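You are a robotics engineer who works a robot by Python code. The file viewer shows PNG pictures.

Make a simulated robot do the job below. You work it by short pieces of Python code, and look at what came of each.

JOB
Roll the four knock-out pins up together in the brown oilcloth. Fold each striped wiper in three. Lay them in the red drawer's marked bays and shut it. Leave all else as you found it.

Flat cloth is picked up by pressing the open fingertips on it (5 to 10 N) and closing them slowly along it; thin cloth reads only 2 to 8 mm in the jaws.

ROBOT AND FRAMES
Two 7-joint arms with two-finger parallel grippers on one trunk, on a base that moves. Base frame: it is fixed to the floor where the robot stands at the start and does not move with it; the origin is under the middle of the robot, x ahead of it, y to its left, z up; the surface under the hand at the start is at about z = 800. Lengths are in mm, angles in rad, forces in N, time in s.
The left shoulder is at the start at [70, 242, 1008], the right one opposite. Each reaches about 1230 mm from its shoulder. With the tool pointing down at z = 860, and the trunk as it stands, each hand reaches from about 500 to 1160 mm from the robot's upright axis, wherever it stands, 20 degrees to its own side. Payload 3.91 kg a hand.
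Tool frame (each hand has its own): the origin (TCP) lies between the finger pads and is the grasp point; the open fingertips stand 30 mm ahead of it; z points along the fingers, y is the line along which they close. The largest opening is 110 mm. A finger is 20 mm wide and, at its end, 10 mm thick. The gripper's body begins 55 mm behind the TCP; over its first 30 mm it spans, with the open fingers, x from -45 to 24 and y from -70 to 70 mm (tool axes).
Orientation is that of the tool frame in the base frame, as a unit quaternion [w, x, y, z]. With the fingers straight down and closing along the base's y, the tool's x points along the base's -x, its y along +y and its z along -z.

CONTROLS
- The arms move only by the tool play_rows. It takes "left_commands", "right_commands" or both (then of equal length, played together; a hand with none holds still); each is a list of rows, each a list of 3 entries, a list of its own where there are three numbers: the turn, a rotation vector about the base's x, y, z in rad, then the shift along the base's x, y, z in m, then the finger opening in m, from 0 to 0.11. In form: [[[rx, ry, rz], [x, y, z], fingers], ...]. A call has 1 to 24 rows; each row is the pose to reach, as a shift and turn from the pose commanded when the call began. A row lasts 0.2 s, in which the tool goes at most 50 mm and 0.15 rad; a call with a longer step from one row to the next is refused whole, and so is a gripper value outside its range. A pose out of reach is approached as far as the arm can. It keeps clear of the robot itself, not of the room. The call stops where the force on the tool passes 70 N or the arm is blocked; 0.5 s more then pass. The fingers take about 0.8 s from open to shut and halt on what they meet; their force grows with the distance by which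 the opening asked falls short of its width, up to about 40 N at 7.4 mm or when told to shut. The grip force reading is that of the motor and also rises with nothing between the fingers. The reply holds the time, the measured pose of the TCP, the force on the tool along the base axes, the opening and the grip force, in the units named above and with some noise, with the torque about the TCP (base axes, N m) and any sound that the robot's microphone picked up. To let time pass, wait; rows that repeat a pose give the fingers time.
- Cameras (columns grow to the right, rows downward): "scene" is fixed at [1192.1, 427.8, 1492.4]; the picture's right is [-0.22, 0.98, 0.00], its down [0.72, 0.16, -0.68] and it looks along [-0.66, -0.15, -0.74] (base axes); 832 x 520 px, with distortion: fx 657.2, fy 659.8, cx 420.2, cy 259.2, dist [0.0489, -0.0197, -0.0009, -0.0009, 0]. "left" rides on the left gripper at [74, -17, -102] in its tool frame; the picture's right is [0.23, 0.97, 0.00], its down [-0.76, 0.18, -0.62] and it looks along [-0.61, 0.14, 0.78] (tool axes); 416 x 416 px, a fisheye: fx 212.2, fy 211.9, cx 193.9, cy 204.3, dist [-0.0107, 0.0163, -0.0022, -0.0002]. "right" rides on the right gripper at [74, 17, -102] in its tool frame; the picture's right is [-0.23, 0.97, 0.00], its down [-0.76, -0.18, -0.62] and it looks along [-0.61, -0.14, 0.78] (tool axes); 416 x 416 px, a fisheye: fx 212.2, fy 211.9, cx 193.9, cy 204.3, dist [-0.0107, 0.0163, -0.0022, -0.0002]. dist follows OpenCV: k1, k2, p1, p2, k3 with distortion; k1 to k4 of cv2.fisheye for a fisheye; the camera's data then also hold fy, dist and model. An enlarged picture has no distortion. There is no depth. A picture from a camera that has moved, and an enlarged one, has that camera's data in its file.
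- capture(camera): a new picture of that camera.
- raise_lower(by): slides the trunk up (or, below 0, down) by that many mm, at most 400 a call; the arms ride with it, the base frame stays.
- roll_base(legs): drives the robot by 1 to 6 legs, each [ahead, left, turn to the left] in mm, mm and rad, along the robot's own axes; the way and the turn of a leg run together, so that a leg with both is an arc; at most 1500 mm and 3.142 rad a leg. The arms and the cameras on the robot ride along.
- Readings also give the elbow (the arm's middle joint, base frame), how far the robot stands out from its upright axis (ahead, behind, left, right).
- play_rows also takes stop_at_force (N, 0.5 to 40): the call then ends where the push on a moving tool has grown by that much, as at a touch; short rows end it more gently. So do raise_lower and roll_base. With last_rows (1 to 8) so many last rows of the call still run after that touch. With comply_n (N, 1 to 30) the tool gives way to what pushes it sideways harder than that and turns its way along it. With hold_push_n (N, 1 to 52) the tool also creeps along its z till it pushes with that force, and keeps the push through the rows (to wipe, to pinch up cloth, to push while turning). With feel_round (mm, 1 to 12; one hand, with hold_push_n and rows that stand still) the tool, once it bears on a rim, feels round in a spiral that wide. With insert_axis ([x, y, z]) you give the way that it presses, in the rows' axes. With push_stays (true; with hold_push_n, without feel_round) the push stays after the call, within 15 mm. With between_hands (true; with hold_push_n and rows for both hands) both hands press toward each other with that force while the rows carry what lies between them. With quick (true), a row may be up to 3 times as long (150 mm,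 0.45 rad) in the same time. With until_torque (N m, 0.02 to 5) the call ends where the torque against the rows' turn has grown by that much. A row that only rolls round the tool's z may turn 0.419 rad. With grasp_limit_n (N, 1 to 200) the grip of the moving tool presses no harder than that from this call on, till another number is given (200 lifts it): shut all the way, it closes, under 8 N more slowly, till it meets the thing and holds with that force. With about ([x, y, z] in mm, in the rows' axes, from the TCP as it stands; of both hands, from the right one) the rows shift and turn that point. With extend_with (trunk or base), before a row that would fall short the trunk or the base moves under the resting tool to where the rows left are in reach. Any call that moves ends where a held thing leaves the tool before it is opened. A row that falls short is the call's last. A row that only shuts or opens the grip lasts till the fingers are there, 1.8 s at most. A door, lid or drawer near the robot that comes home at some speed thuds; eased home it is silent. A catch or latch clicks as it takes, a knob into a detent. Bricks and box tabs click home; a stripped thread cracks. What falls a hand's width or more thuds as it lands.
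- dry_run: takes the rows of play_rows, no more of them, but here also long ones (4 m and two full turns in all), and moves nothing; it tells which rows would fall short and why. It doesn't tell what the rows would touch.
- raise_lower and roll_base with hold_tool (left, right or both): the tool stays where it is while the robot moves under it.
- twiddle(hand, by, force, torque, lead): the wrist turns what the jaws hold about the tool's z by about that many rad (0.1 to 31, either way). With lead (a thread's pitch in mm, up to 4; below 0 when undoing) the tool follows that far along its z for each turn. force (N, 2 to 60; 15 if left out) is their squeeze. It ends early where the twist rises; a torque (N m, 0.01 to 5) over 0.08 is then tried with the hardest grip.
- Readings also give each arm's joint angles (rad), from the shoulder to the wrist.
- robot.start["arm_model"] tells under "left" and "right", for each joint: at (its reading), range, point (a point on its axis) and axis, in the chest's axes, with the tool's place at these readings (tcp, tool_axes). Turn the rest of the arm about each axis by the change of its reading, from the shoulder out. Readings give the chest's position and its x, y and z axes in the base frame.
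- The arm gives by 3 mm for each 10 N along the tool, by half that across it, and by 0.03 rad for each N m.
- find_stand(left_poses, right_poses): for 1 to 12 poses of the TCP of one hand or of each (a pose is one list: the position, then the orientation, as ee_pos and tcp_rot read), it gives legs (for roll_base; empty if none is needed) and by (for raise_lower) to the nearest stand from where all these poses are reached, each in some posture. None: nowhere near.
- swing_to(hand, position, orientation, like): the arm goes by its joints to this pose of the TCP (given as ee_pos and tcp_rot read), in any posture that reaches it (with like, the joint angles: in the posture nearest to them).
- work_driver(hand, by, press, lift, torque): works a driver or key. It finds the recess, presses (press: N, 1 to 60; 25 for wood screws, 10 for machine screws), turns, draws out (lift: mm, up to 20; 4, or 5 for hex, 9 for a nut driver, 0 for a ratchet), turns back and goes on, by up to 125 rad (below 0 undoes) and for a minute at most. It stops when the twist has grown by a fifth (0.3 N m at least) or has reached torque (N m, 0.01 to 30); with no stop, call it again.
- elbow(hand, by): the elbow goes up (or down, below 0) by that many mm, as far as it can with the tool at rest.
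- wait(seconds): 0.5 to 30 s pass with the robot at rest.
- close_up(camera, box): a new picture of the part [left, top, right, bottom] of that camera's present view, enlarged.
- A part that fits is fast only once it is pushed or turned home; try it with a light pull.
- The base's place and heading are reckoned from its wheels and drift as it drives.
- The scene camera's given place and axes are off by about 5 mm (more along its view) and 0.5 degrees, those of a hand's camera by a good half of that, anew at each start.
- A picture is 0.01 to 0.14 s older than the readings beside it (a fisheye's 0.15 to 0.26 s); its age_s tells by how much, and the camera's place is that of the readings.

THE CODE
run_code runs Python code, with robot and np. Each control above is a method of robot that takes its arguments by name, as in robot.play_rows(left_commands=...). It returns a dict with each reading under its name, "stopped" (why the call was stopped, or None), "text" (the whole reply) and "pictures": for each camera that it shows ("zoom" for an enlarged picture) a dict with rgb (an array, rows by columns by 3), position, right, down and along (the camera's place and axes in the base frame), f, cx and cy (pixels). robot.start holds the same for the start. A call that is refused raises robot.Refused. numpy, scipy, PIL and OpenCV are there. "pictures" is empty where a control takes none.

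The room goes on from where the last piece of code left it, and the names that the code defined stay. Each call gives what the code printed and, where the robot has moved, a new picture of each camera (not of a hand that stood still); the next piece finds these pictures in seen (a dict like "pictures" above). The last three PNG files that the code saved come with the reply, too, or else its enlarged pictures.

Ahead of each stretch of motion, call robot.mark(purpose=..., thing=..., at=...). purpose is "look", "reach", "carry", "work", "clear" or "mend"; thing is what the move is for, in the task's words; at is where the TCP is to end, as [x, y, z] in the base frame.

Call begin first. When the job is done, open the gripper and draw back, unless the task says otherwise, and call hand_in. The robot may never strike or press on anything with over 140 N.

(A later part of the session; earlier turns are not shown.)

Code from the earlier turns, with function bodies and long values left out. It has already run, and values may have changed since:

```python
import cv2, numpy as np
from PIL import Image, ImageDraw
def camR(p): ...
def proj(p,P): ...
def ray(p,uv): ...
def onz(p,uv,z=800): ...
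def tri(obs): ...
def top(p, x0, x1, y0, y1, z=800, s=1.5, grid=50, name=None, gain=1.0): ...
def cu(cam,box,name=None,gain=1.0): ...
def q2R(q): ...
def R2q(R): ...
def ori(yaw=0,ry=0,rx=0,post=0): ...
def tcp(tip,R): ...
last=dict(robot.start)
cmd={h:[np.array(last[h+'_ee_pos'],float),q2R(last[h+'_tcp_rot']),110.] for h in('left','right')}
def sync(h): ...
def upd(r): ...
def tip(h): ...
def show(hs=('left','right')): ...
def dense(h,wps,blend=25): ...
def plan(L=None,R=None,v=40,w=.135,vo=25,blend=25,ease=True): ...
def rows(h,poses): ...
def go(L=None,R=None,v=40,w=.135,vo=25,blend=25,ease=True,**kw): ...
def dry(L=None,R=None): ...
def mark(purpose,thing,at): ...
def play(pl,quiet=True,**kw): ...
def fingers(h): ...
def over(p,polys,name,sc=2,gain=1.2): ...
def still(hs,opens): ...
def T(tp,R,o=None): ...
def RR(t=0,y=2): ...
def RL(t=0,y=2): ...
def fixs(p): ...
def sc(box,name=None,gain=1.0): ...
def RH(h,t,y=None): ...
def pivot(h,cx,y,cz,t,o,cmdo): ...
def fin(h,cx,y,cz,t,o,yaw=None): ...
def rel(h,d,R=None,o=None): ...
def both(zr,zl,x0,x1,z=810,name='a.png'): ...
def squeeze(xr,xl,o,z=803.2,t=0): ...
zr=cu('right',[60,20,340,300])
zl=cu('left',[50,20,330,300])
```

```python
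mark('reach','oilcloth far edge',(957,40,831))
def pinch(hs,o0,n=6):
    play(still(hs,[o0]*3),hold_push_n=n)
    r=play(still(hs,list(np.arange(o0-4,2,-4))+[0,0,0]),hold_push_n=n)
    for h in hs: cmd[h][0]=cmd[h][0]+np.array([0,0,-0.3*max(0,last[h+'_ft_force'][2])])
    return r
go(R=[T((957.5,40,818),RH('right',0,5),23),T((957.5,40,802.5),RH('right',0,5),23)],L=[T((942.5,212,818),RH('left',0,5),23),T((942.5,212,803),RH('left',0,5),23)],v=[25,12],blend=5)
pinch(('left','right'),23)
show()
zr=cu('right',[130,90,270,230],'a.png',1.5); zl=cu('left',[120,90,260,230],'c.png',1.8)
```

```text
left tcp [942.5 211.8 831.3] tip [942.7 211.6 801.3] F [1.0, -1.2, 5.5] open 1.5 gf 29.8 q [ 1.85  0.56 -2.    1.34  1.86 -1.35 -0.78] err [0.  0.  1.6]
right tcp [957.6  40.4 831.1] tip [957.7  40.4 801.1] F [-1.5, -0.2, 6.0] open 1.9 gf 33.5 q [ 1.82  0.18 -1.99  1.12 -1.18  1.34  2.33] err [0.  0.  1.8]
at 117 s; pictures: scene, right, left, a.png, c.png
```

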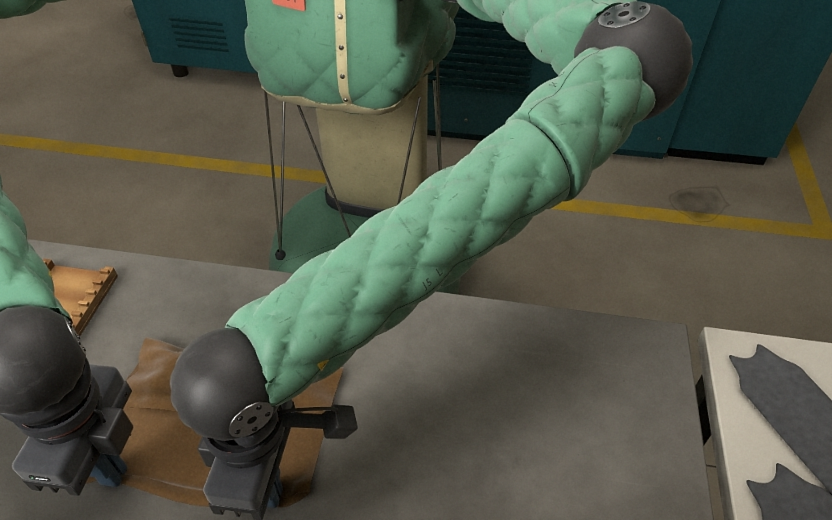

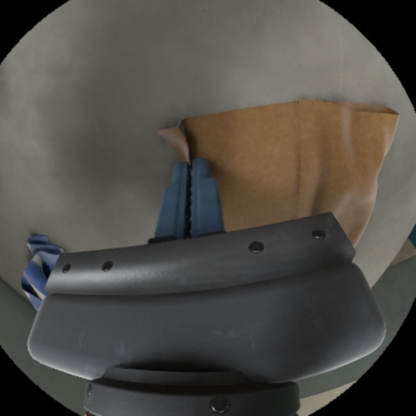

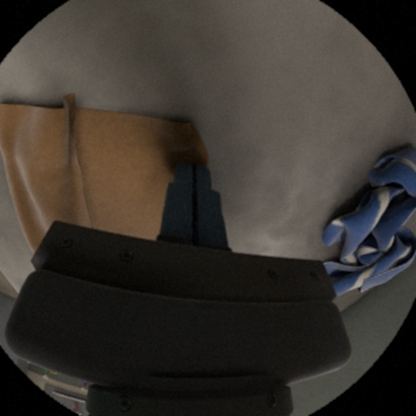

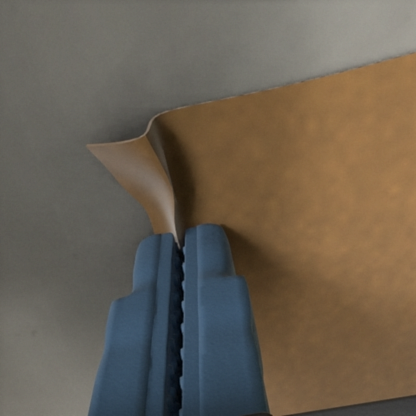

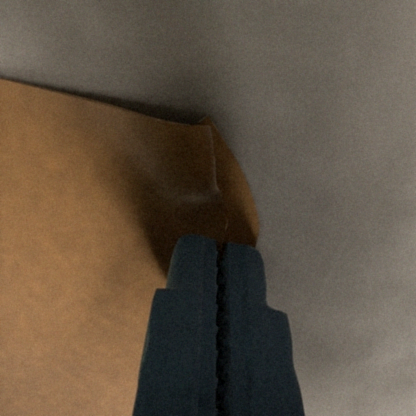

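```python
mark('work','wind the oilcloth over the pins',(815,34,965))
go(R=[T((935,39,842),RH('right',0,4.5)),T((895,37,884),RH('right',-5,4)),T((852,35,904),RH('right',-10,3.5)),T((820,33,932),RH('right',-15,3))],
   L=[T((921,211,842),RH('left',0,4.5)),T((882,209,883),RH('left',-5,4)),T((841,207,903),RH('left',-10,3.5)),T((811,205,930),RH('left',-15,3))],v=[18,18,15,9])
show()
zr=cu('right',[60,20,340,300],'a.png',1.4); zl=cu('left',[50,20,330,300],'c.png',1.6)
zs=sc([60,240,400,480],'b.png',1.3)
```

```text
left tcp [803.6 204.4 957.9] tip [811.1 205.  928.9] F [0.2, -0.8, -0.7] open 1.5 gf 29.2 q [ 2.09  0.76 -1.98  1.84  1.68 -1.32 -0.5 ] err [ 0.4 -0.2 -1.1]
right tcp [812.2  31.8 960.6] tip [819.8  32.2 931.6] F [0.0, 0.2, -0.2] open 1.9 gf 32.9 q [ 2.11  0.37 -2.    1.69 -1.34  1.2   2.75] err [-0.  -0.8 -0.4]
at 121 s; pictures: scene, right, left, a.png, c.png, b.png
```

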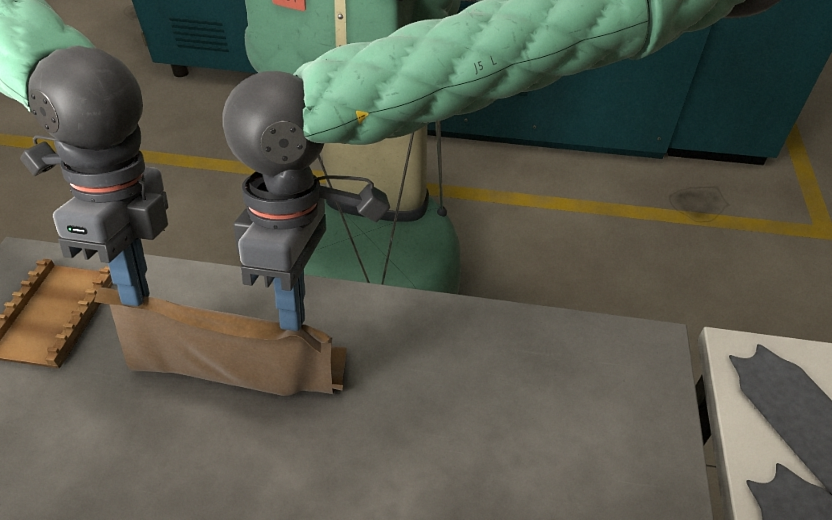

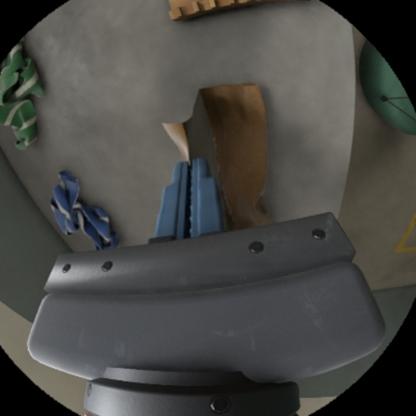

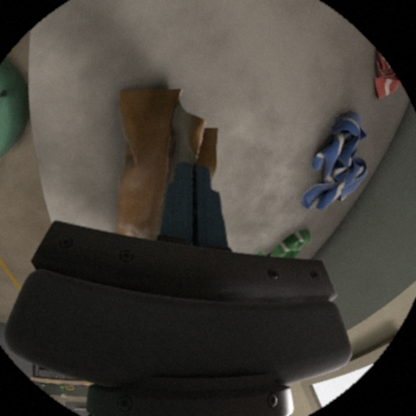

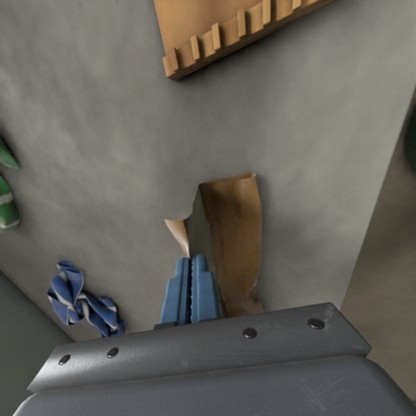

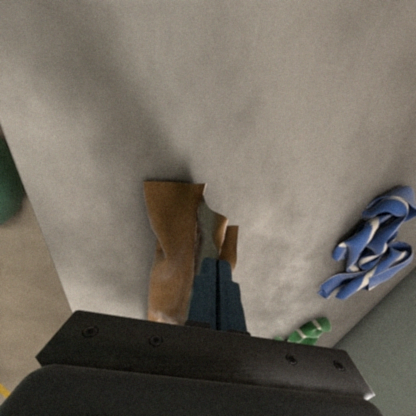

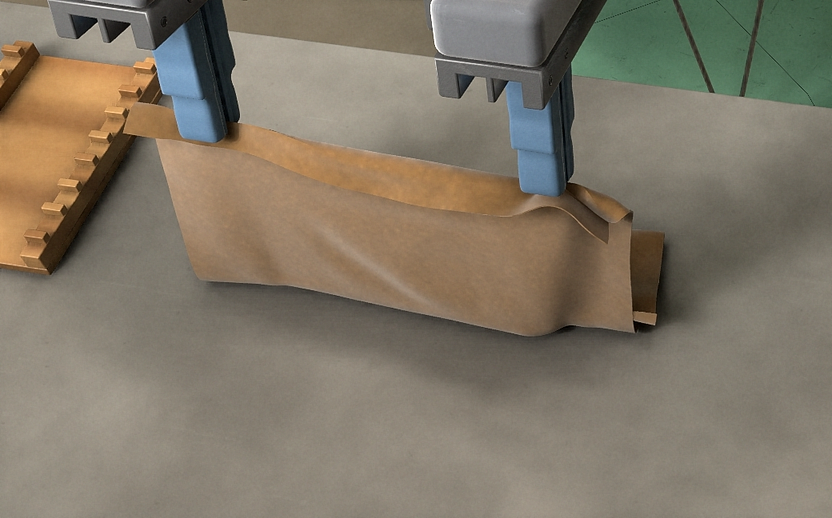

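```python
zr=cu('right',[160,60,320,250]); zl=cu('left',[80,60,240,250]); both(zr,zl,700,880,z=808)
wg1=cu('right',[0,35,80,160]); wb1=cu('left',[285,100,385,220]); 
Image.fromarray(np.hstack([cv2.resize(np.clip(p['rgb']*1.6,0,255).astype(np.uint8),(832,832),interpolation=cv2.INTER_CUBIC) for p in (wg1,wb1)])).save('b.png')
zq=sc([300,320,370,410],'c.png',1.8)
```

```text
at 121 s; pictures: a.png, b.png, c.png
```

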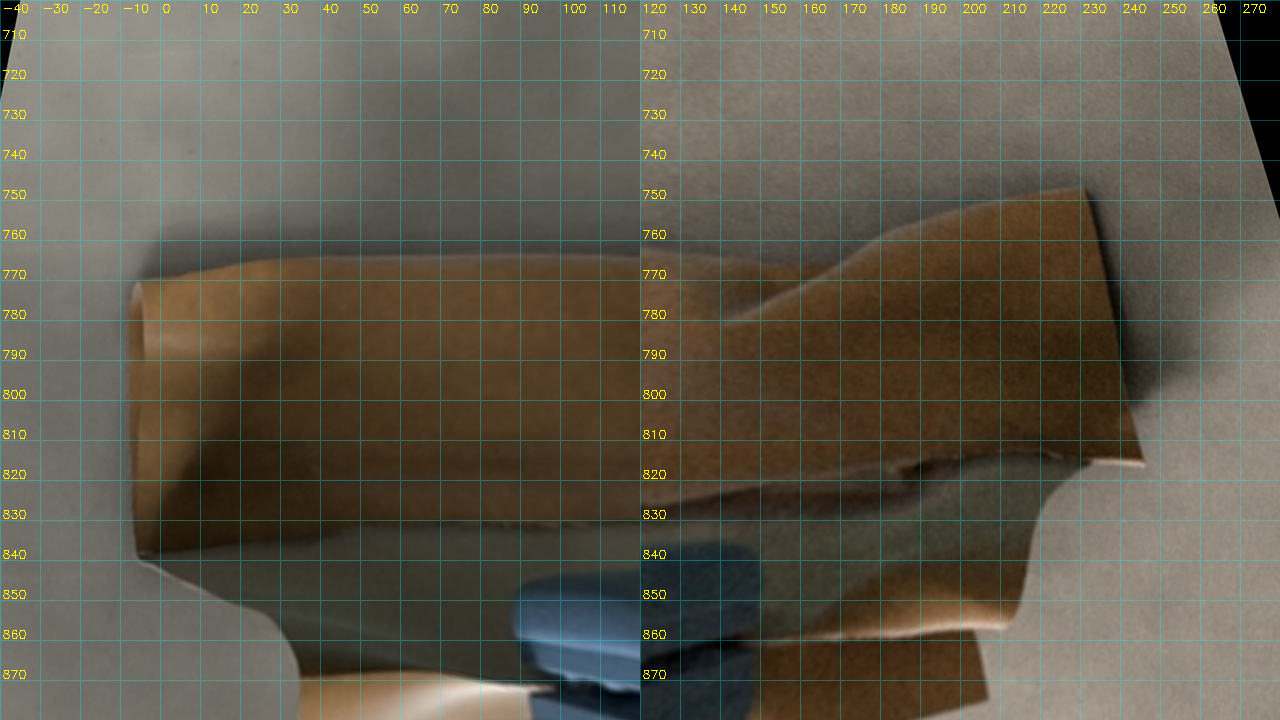

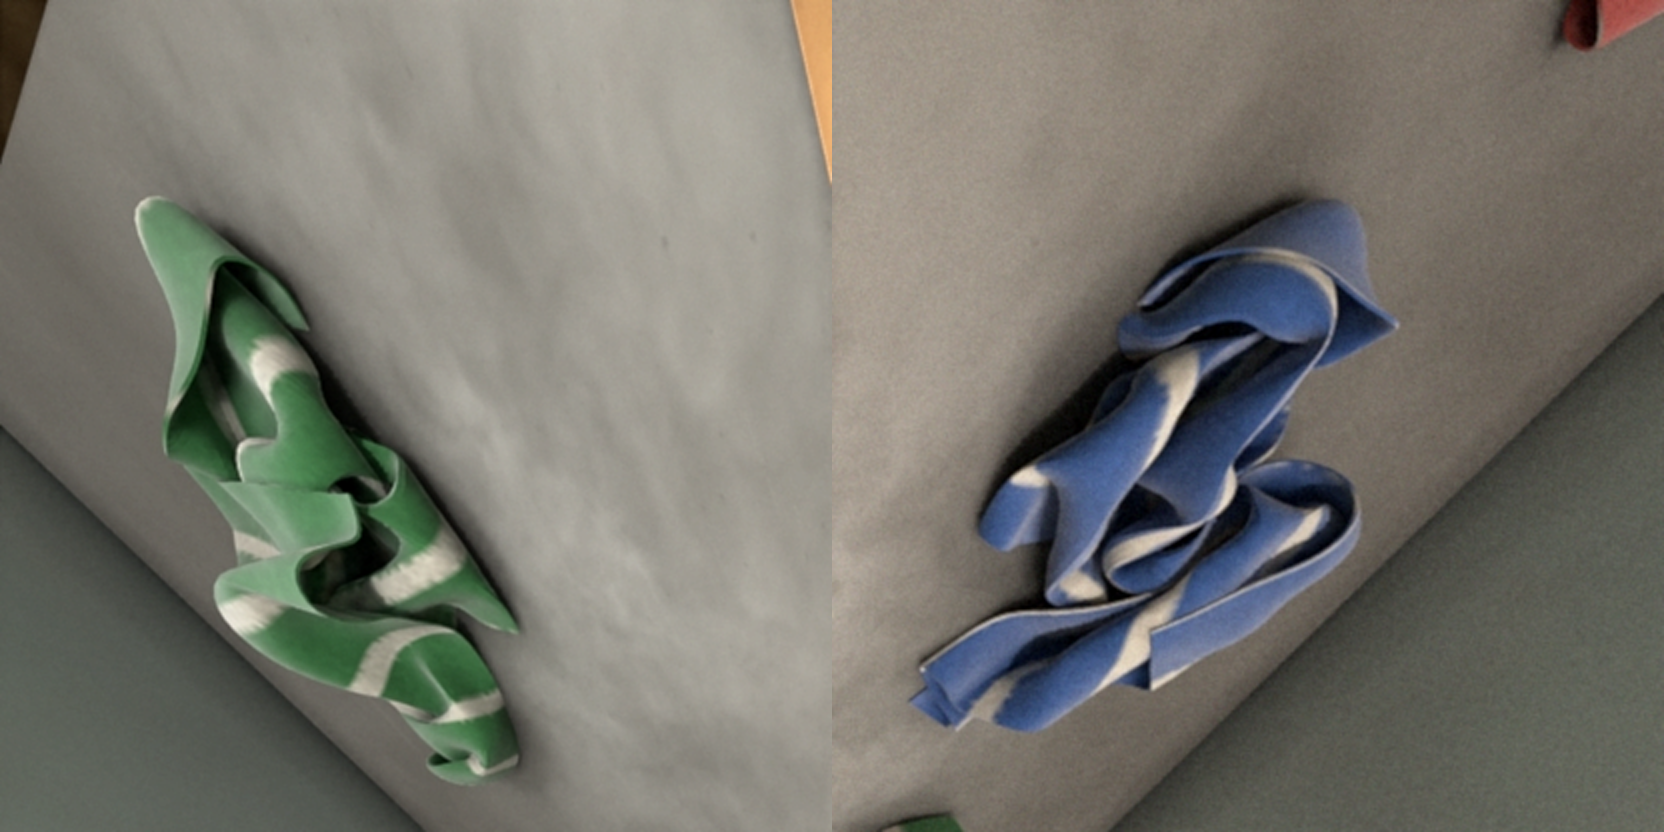

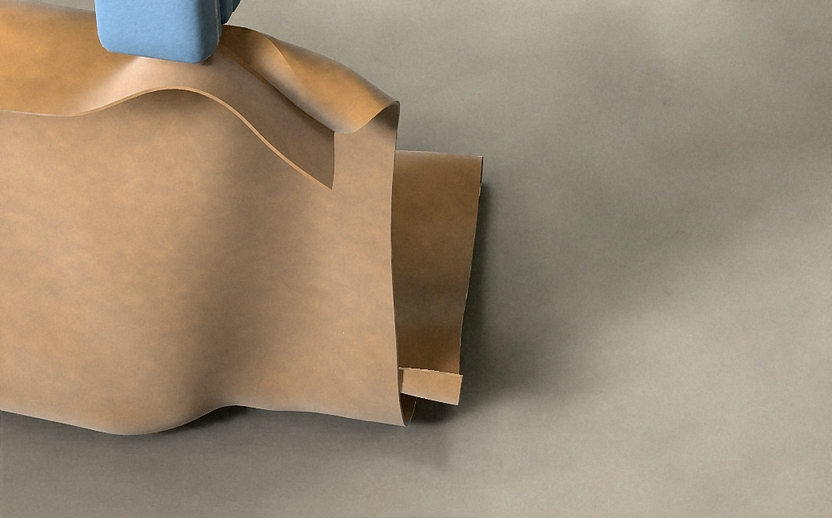

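```python
go(R=[T((792,31,962),RH('right',-15,3))],L=[T((783,203,960),RH('left',-15,3))],v=8)
show()
zr=cu('right',[160,60,320,250]); zl=cu('left',[80,60,240,250]); both(zr,zl,700,880,z=808)
zs=sc([60,240,400,480],'b.png',1.3)
zq=sc([300,300,380,410],'c.png',1.8)
```

```text
left tcp [775.4 203.1 987.6] tip [782.9 203.7 958.6] F [0.3, -0.9, -0.8] open 1.5 gf 28.9 q [ 2.14  0.78 -1.96  1.89  1.71 -1.36 -0.47] err [ 0.2  0.5 -1.4]
right tcp [784.7  30.4 990.4] tip [792.3  30.8 961.4] F [0.3, -0.1, -0.2] open 1.9 gf 33.8 q [ 2.15  0.39 -1.98  1.74 -1.32  1.23  2.78] err [ 0.5 -0.2 -0.6]
at 124 s; pictures: scene, right, left, a.png, b.png, c.png
```

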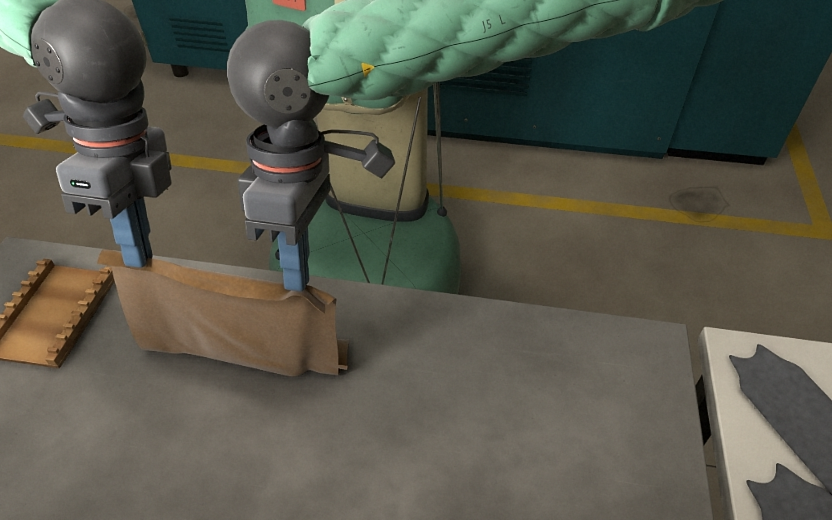

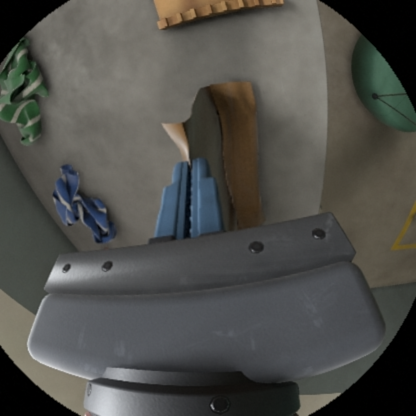

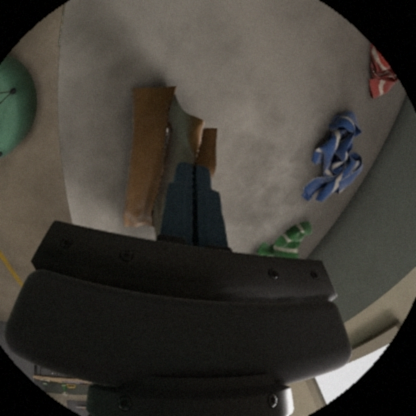

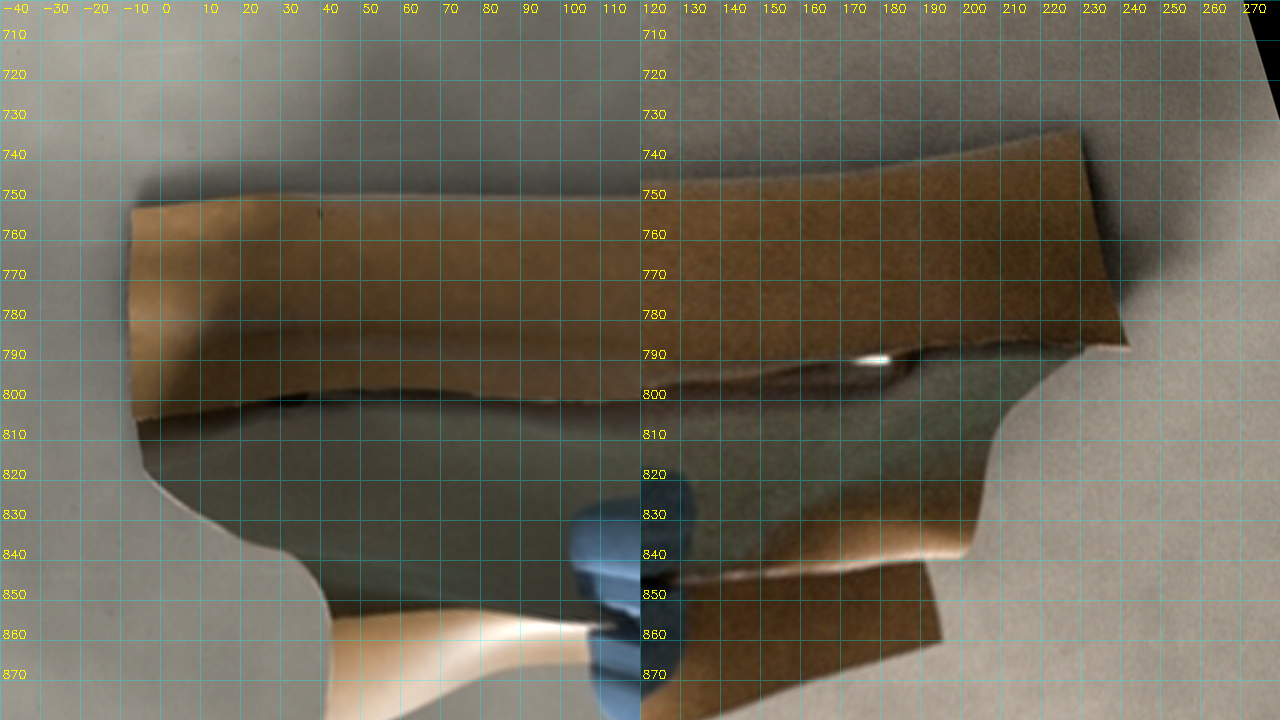

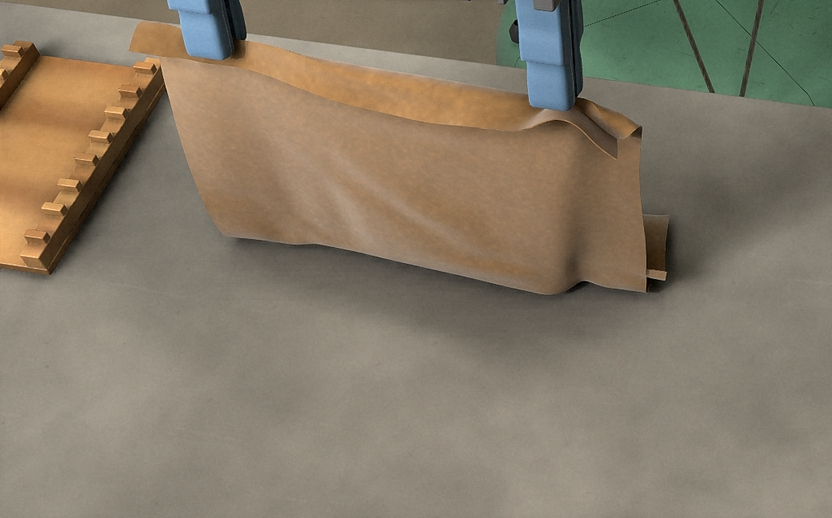

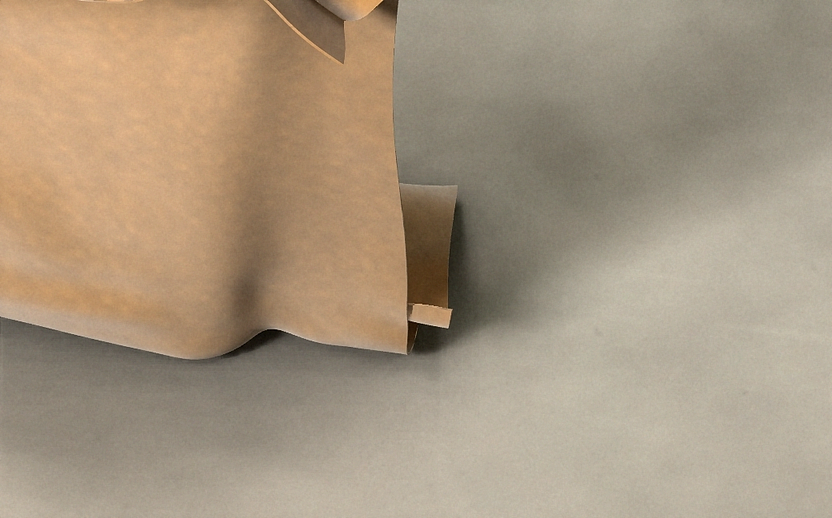

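```python
WR=[T((727,28,937),RH('right',-22,3)),T((677,25,886),RH('right',-28,3)),T((661,24,840),RH('right',-30,3)),T((661,24,815),RH('right',-30,3))]
WL=[T((719,200,935),RH('left',-22,3)),T((670,197,885),RH('left',-28,3)),T((654,196,840),RH('left',-30,3)),T((654,196,815),RH('left',-30,3))]
dry(R=WR,L=WL)
```

```text
every row is in reach
at 124 s; pictures: scene
```

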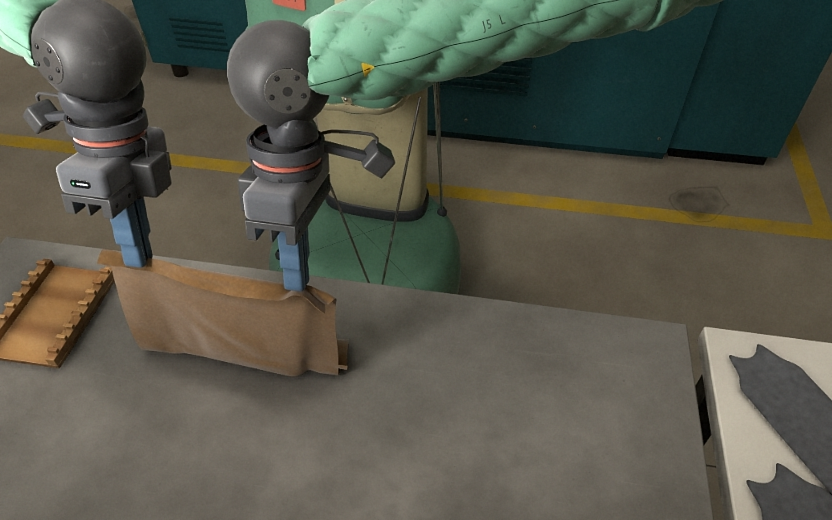

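```python
mark('work','wind the oilcloth over the pins',(646,24,841))
go(R=WR,L=WL,v=[20,20,16,10])
show()
zs=sc([100,220,420,440],'b.png',1.3)
zr=cu('right',[40,40,280,280],'a.png',1.4); zl=cu('left',[110,40,350,280],'c.png',1.6)
```

```text
left tcp [639.3 196.1 839.5] tip [654.1 197.  813.4] F [0.4, -0.4, -0.4] open 1.5 gf 29.0 q [ 2.06  0.9  -2.11  2.35  1.13 -1.23  0.02] err [ 0.3  0.9 -1.5]
right tcp [646.1  23.2 840.3] tip [660.9  24.  814.2] F [0.3, -0.2, 1.1] open 1.9 gf 32.8 q [ 1.27  0.49 -1.26  2.2  -2.24  1.83  3.02] err [ 0.1 -0.  -0.7]
at 129 s; pictures: scene, right, left, b.png, a.png, c.png
```

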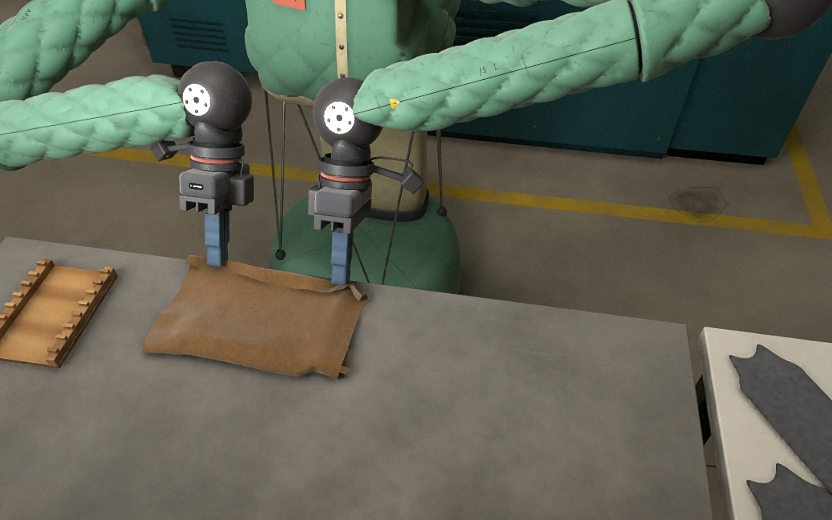

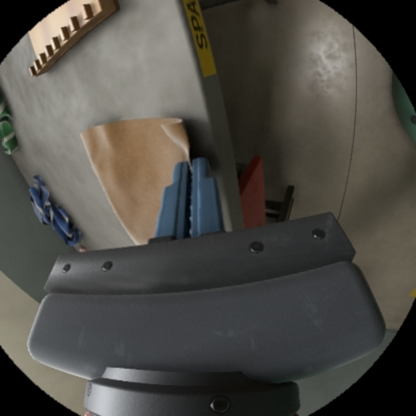

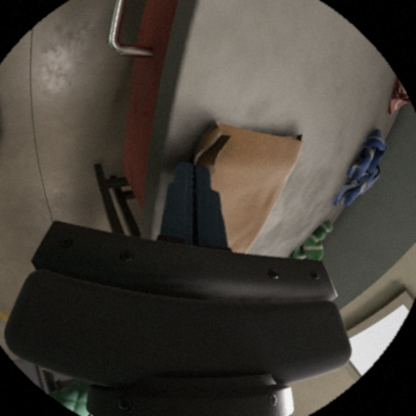

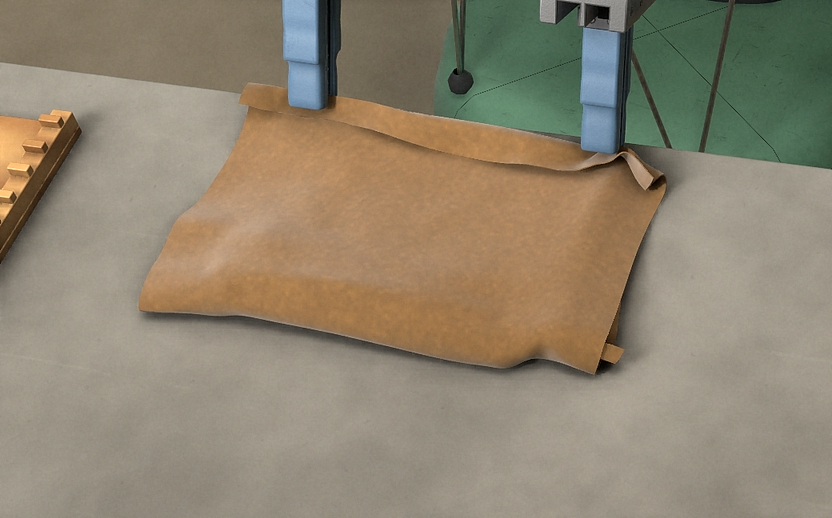

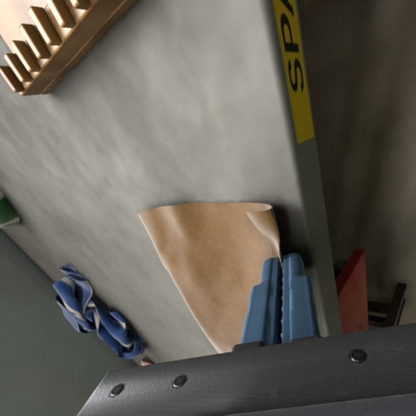

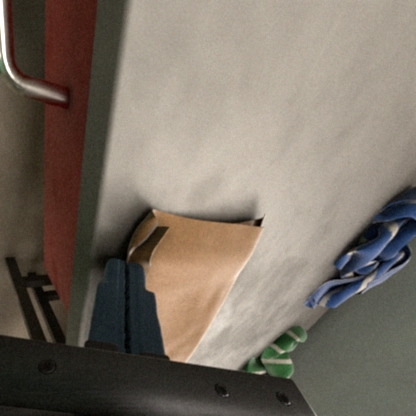

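```python
print(last['right_elbow'],last['left_elbow'])
dl=cu('left',[70,0,220,150],'a.png',1.8); dr=cu('right',[150,0,330,240],'b.png',1.6); dl2=cu('left',[60,0,240,240],'c.png',1.8)
```

```text
[546.0, -464.0, 872.0] [398.0, 646.0, 1160.0]
at 129 s; pictures: a.png, b.png, c.png
```

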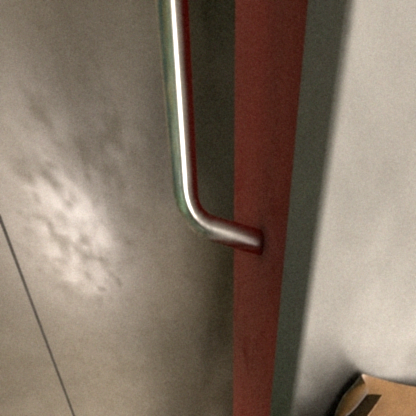

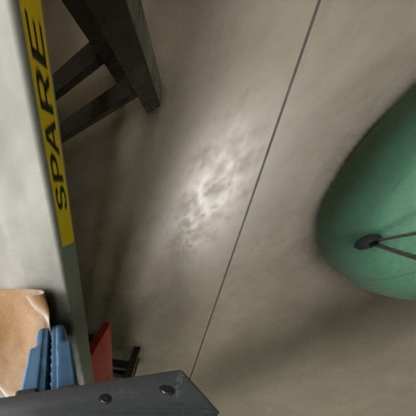

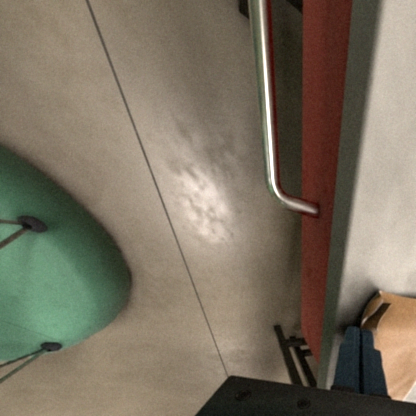

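```python
mark('reach','wrapped pins',(775,56,875))
go(R=[T((660,24,816),RH('right',-29,3),14)],L=[T((653,196,817),RH('left',-29,3),14)],vo=200)
go(R=[T((644,24,820),RH('right',-22,3),16),T((660,30,862),RH('right',-10,3),30),T((775,56,848),RH('right',0,3),68)],
   L=[T((637,196,821),RH('left',-22,3),16),T((653,193,862),RH('left',-10,3),30),T((769,181,848),RH('left',0,3),68)],v=25,blend=15)
show(); print(last['right_elbow'],last['left_elbow'])
zr=cu('right',[80,30,320,270]); zl=cu('left',[70,30,310,270]); both(zr,zl,610,830,z=808)
zs=sc([100,220,420,440],'b.png',1.3)
```

```text
left tcp [769.2 181.2 876.9] tip [769.  181.2 846.9] F [0.0, -0.5, -0.2] open 68.5 gf 0.1 q [ 2.    0.72 -2.01  1.83  1.84 -1.35 -0.52] err [ 0.2  0.2 -1.1]
right tcp [774.5  55.4 877.6] tip [774.4  55.4 847.6] F [-0.1, -0.3, -0.5] open 68.1 gf 0.0 q [ 1.48  0.37 -1.33  1.66 -1.65  1.78  2.79] err [-0.5 -0.6 -0.4]
[587.0, -403.0, 971.0] [466.0, 574.0, 1174.0]
at 132 s; pictures: scene, right, left, a.png, b.png
```

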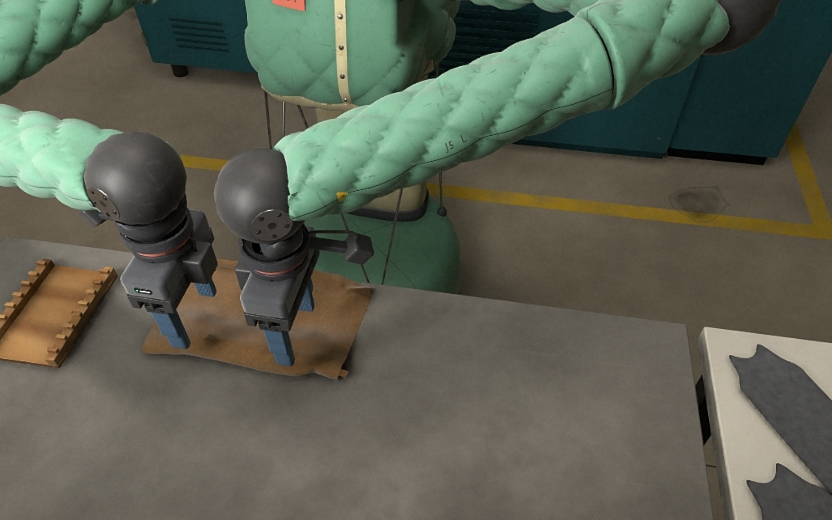

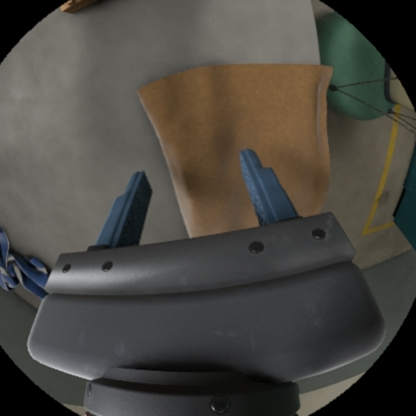

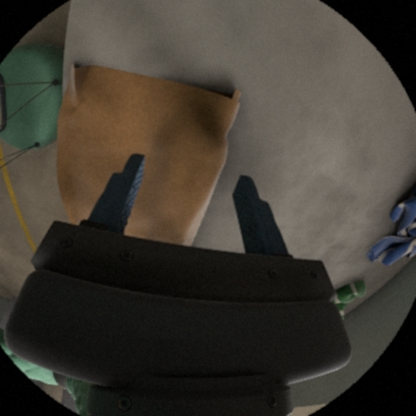

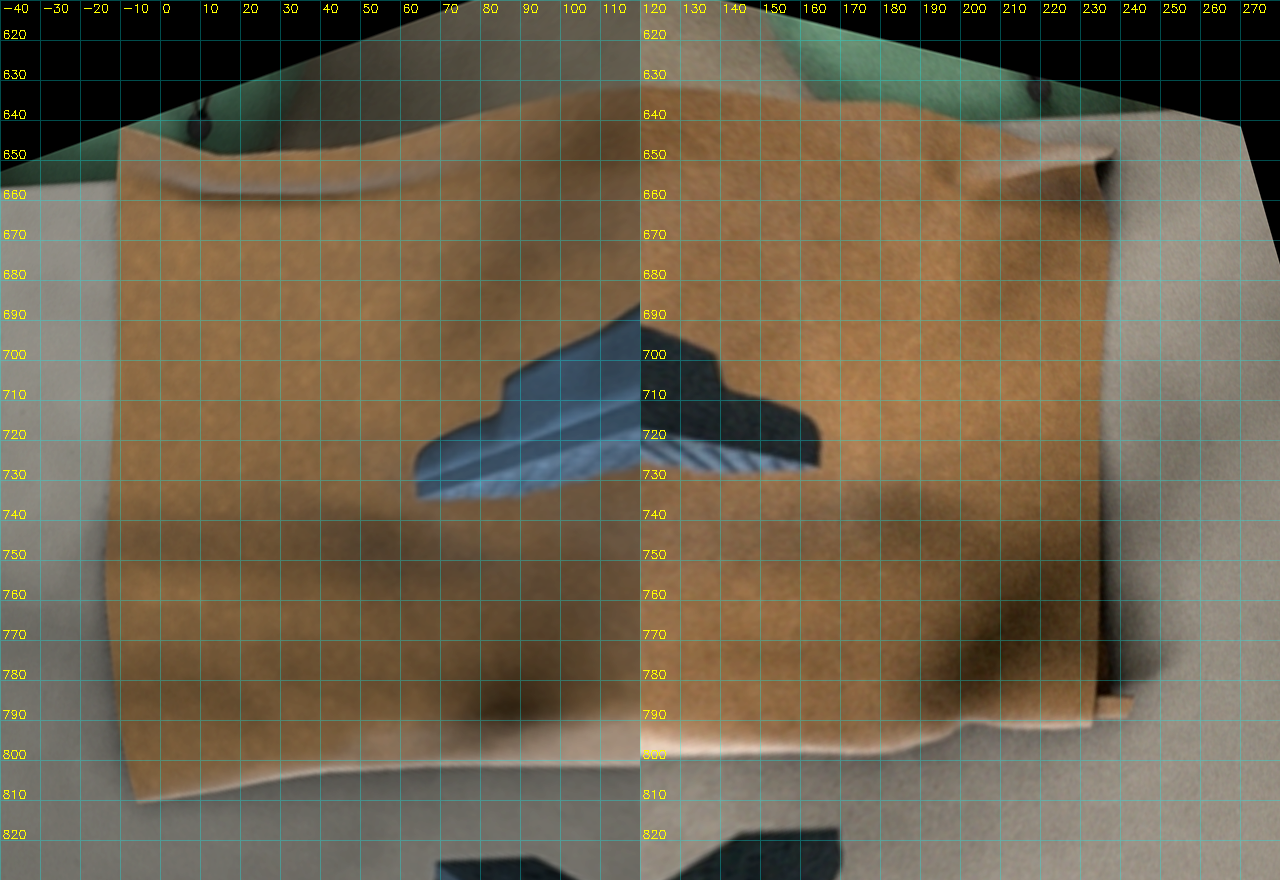

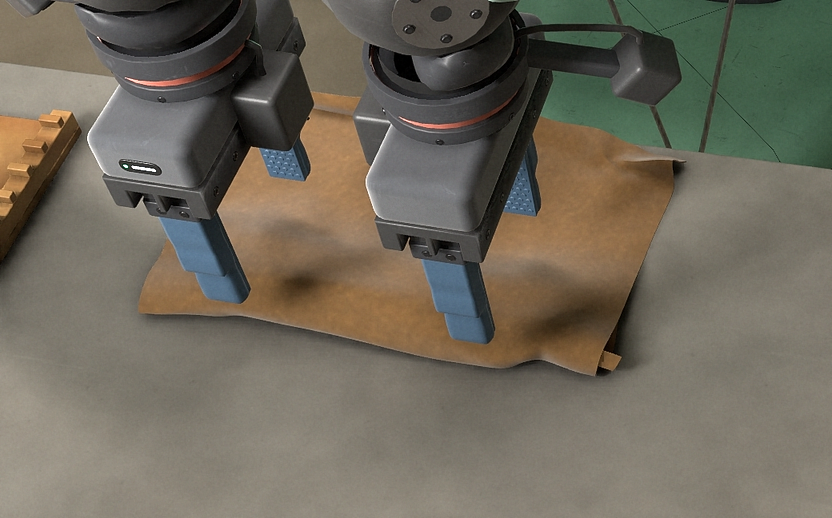

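```python
go(R=[T((774.5,56,802.5),RH('right',0,2.5),66)],L=[T((770,181,803),RH('left',0,2.5),66)],v=12)
def shut(hs,to,vo=5):
    for k in range(5):
        a={('L' if h=='left' else 'R'):[(None,None,to)] for h in hs}
        r=go(**a,vo=vo,ease=False)
        if not r['stopped']: break
        for h in hs: cmd[h][2]=last[h+'_opening']
shut(('left','right'),22)
show()
shut(('left','right'),0,200)
show()
mark('work','pass the oilcloth end under the pins',(774,56,850))
go(R=[rel('right',(0,0,18),None,0)],L=[rel('left',(0,0,18),None,0)],v=4,ease=False)
show()
zr=cu('right',[80,50,300,270],'a.png',1.5); zl=cu('left',[90,50,310,270],'c.png',1.8)
zs=sc([100,220,420,440],'b.png',1.3)
```

```text
left tcp [769.9 181.1 832.1] tip [769.8 181.3 802.1] F [0.4, -1.0, 0.6] open 27.0 gf 26.3 q [ 1.96  0.71 -2.04  1.83  1.8  -1.31 -0.51] err [-0.1  0.1 -0.9]
right tcp [774.3  55.6 832.4] tip [774.2  55.6 802.4] F [0.6, -1.0, 2.1] open 27.0 gf 25.7 q [ 1.44  0.37 -1.35  1.66 -1.69  1.75  2.8 ] err [-0.2 -0.4 -0.1]
left tcp [769.8 181.1 832.2] tip [769.5 181.3 802.2] F [0.4, -2.3, 1.0] open 26.6 gf 40.1 q [ 1.95  0.71 -2.04  1.83  1.8  -1.31 -0.51] err [-0.2  0.1 -0.8]
right tcp [774.5  55.5 832.6] tip [774.4  55.5 802.6] F [-0.1, 0.8, 2.1] open 26.6 gf 38.5 q [ 1.44  0.37 -1.35  1.66 -1.69  1.75  2.8 ] err [ 0.  -0.5  0.1]
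left tcp [770.6 181.2 848.9] tip [770.4 181.4 818.9] F [-0.4, 0.5, -4.3] open 26.6 gf 39.3 q [ 1.98  0.71 -2.03  1.83  1.82 -1.32 -0.51] err [ 0.6  0.2 -2.1]
right tcp [774.9  55.8 849.4] tip [774.7  55.7 819.4] F [0.4, -0.8, -2.6] open 26.6 gf 39.0 q [ 1.45  0.37 -1.34  1.66 -1.67  1.76  2.81] err [ 0.4 -0.2 -1.1]
at 138 s; pictures: scene, right, left, a.png, c.png, b.png
```

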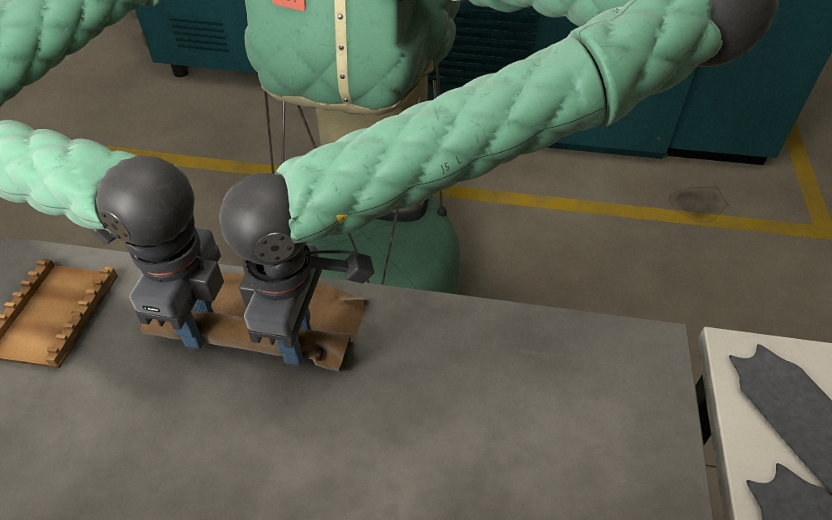

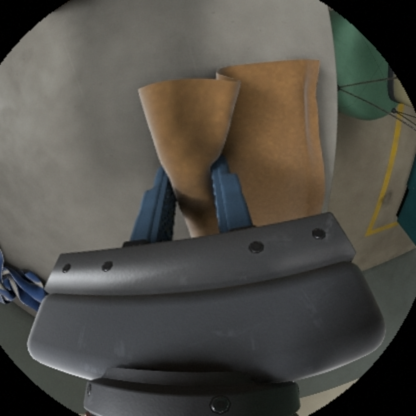

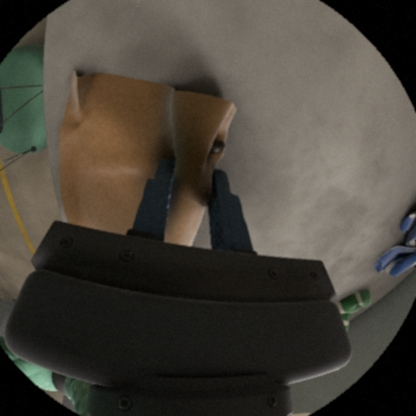

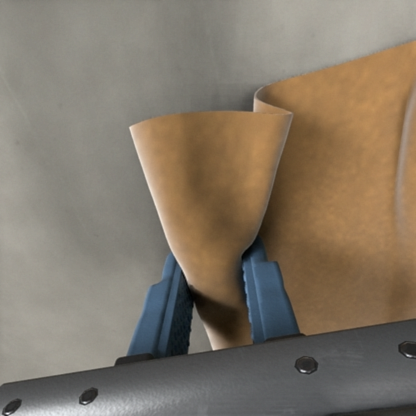

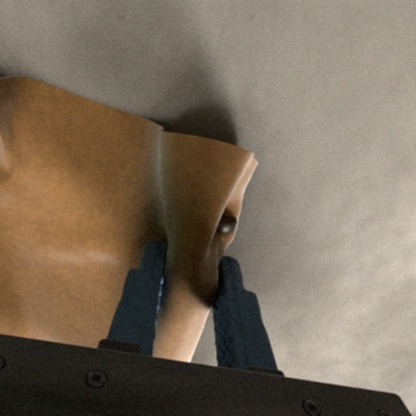

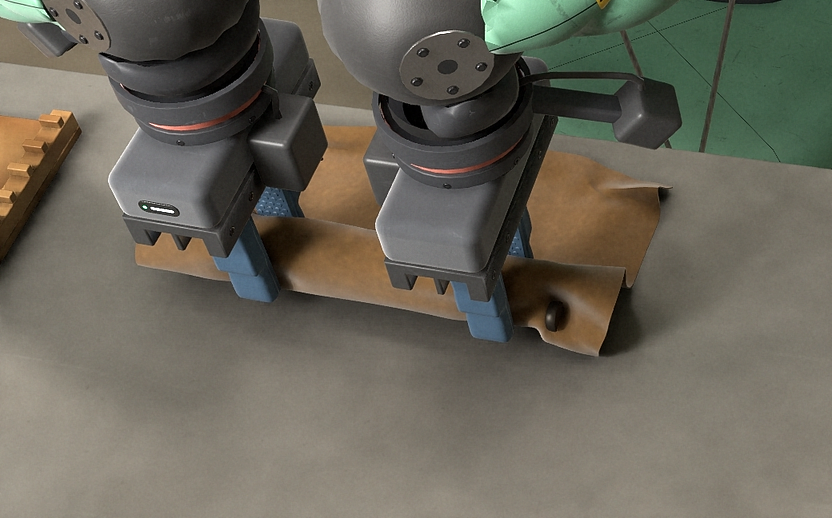

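```python
zq=sc([280,320,370,385],'a.png',1.8); zl=cu('left',[170,85,260,175],'c.png',2.2)
```

```text
at 143 s; pictures: a.png, c.png
```

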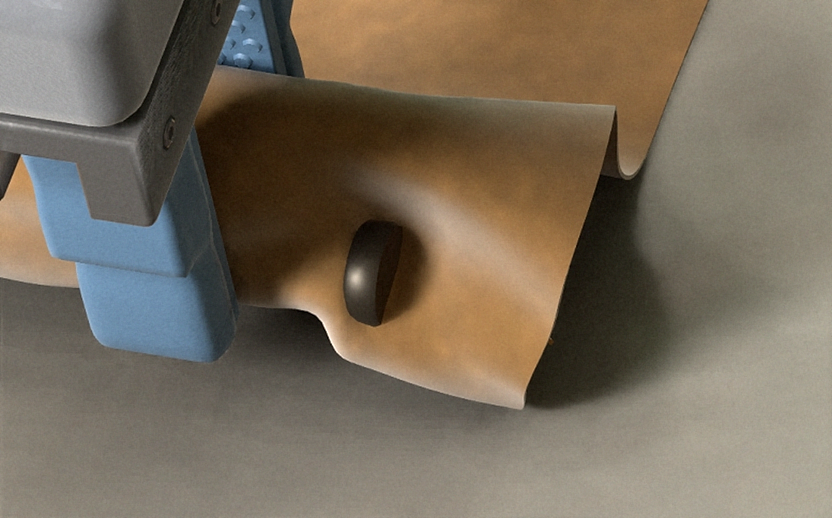

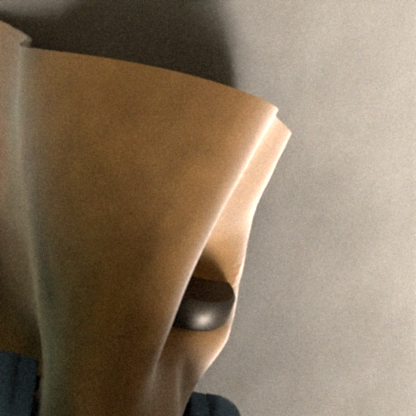

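```python
def PAIR(x,yc,z,t=0,yaw=2.2,sep=125.5):
    d=np.array([-np.sin(np.radians(yaw)),np.cos(np.radians(yaw)),0])*sep/2; c=np.array([x,yc,z],float)
    return T(c+d,RH('left',t,yaw)),T(c-d,RH('right',t,yaw))
def go2(ps,**kw): return go(L=[p[0] for p in ps],R=[p[1] for p in ps],**kw)
ps=[PAIR(800,118,880),PAIR(900,60,925),PAIR(1035,-50,915)]
dry(L=[p[0] for p in ps+[PAIR(925,-50,805)]],R=[p[1] for p in ps+[PAIR(925,-50,805)]])
mark('work','pass the oilcloth end under the pins',(1037,-113,945))
go2(ps,v=28,blend=40)
show(); print(last['right_elbow'],last['left_elbow'])
zr=cu('right',[80,30,320,270],'a.png',1.5); zl=cu('left',[70,30,310,270],'c.png',1.8)
```

```text
every row is in reach
left tcp [1033.5   11.3  943.5] tip [1033.3   11.5  913.5] F [0.6, -0.1, -3.3] open 26.6 gf 38.8 q [ 1.85  0.13 -1.92  0.8   1.97 -1.55 -0.9 ] err [ 0.9 -1.4 -1.5]
right tcp [1038.2 -114.2  943.6] tip [1038.1 -114.2  913.6] F [-0.1, -0.7, -3.0] open 26.6 gf 38.8 q [ 1.65  0.28 -1.4   0.88 -1.65  1.76  2.13] err [ 0.8 -1.5 -1.4]
[597.0, -359.0, 1054.0] [594.0, 275.0, 1144.0]
at 151 s; pictures: scene, right, left, a.png, c.png
```

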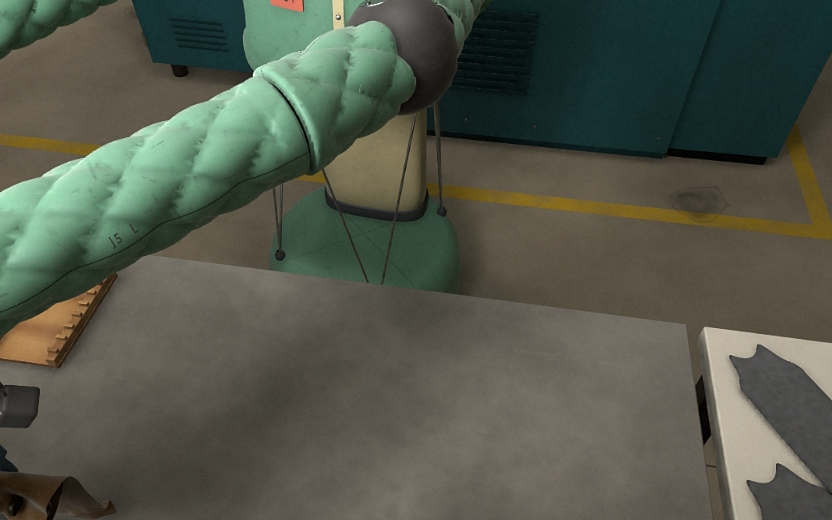

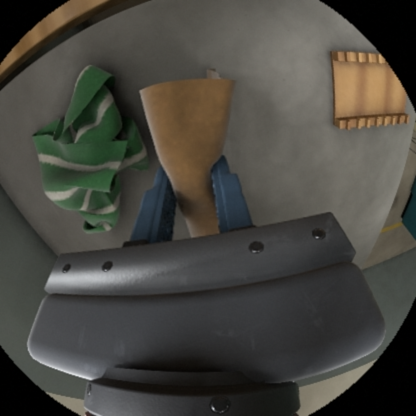

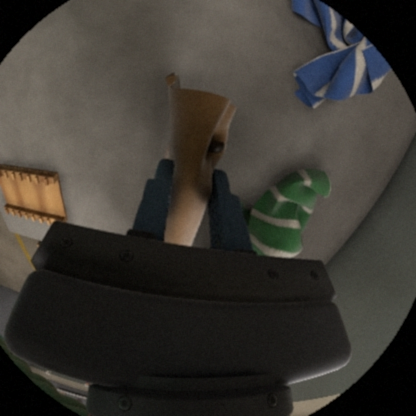

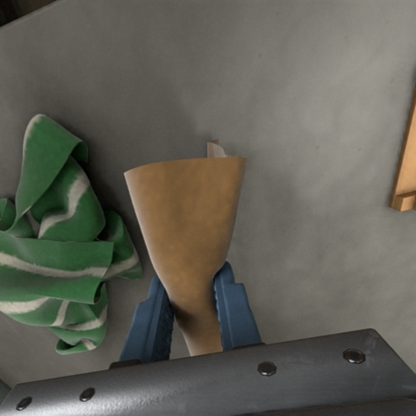

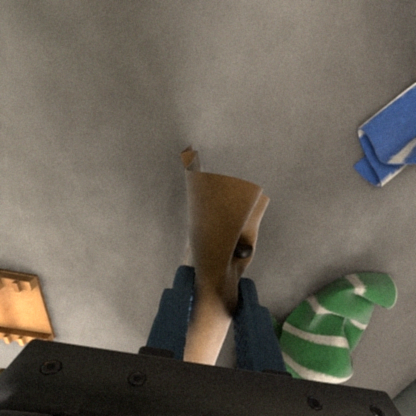

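```python
wg2=cu('right',[25,55,160,240]); wg3=cu('left',[235,155,345,265]); wb2=cu('left',[280,0,400,120])
def sbs(ps,name,gain=1.6,size=832):
    Image.fromarray(np.hstack([cv2.resize(np.clip(p['rgb']*float(gain),0,255).astype(np.uint8),(int(size*p['rgb'].shape[1]/p['rgb'].shape[0]),size),interpolation=cv2.INTER_CUBIC) for p in ps])).save(name)
sbs([wg2,wg3],'b.png')
go2([PAIR(1022,-50,897),PAIR(985,-51,874),PAIR(945,-53,832),PAIR(920,-54,810)],v=14,blend=15)
show()
zr=cu('right',[40,30,300,270]); zl=cu('left',[90,30,350,270]); sbs([zr,zl],'a.png')
zs=sc([0,380,200,520],'c.png',1.5)
```

```text
left tcp [917.5   8.3 838.7] tip [917.3   8.5 808.7] F [0.9, -0.9, -3.2] open 26.6 gf 38.9 q [ 1.85  0.31 -1.97  1.32  1.9  -1.35 -0.61] err [-0.1 -0.4 -1.3]
right tcp [ 922.  -116.7  839. ] tip [ 921.9 -116.7  809. ] F [-0.5, 0.1, -2.8] open 26.6 gf 38.8 q [ 1.51  0.5  -1.4   1.38 -1.66  1.69  2.4 ] err [-0.4  0.  -1. ]
at 155 s; pictures: scene, right, left, b.png, a.png, c.png
```

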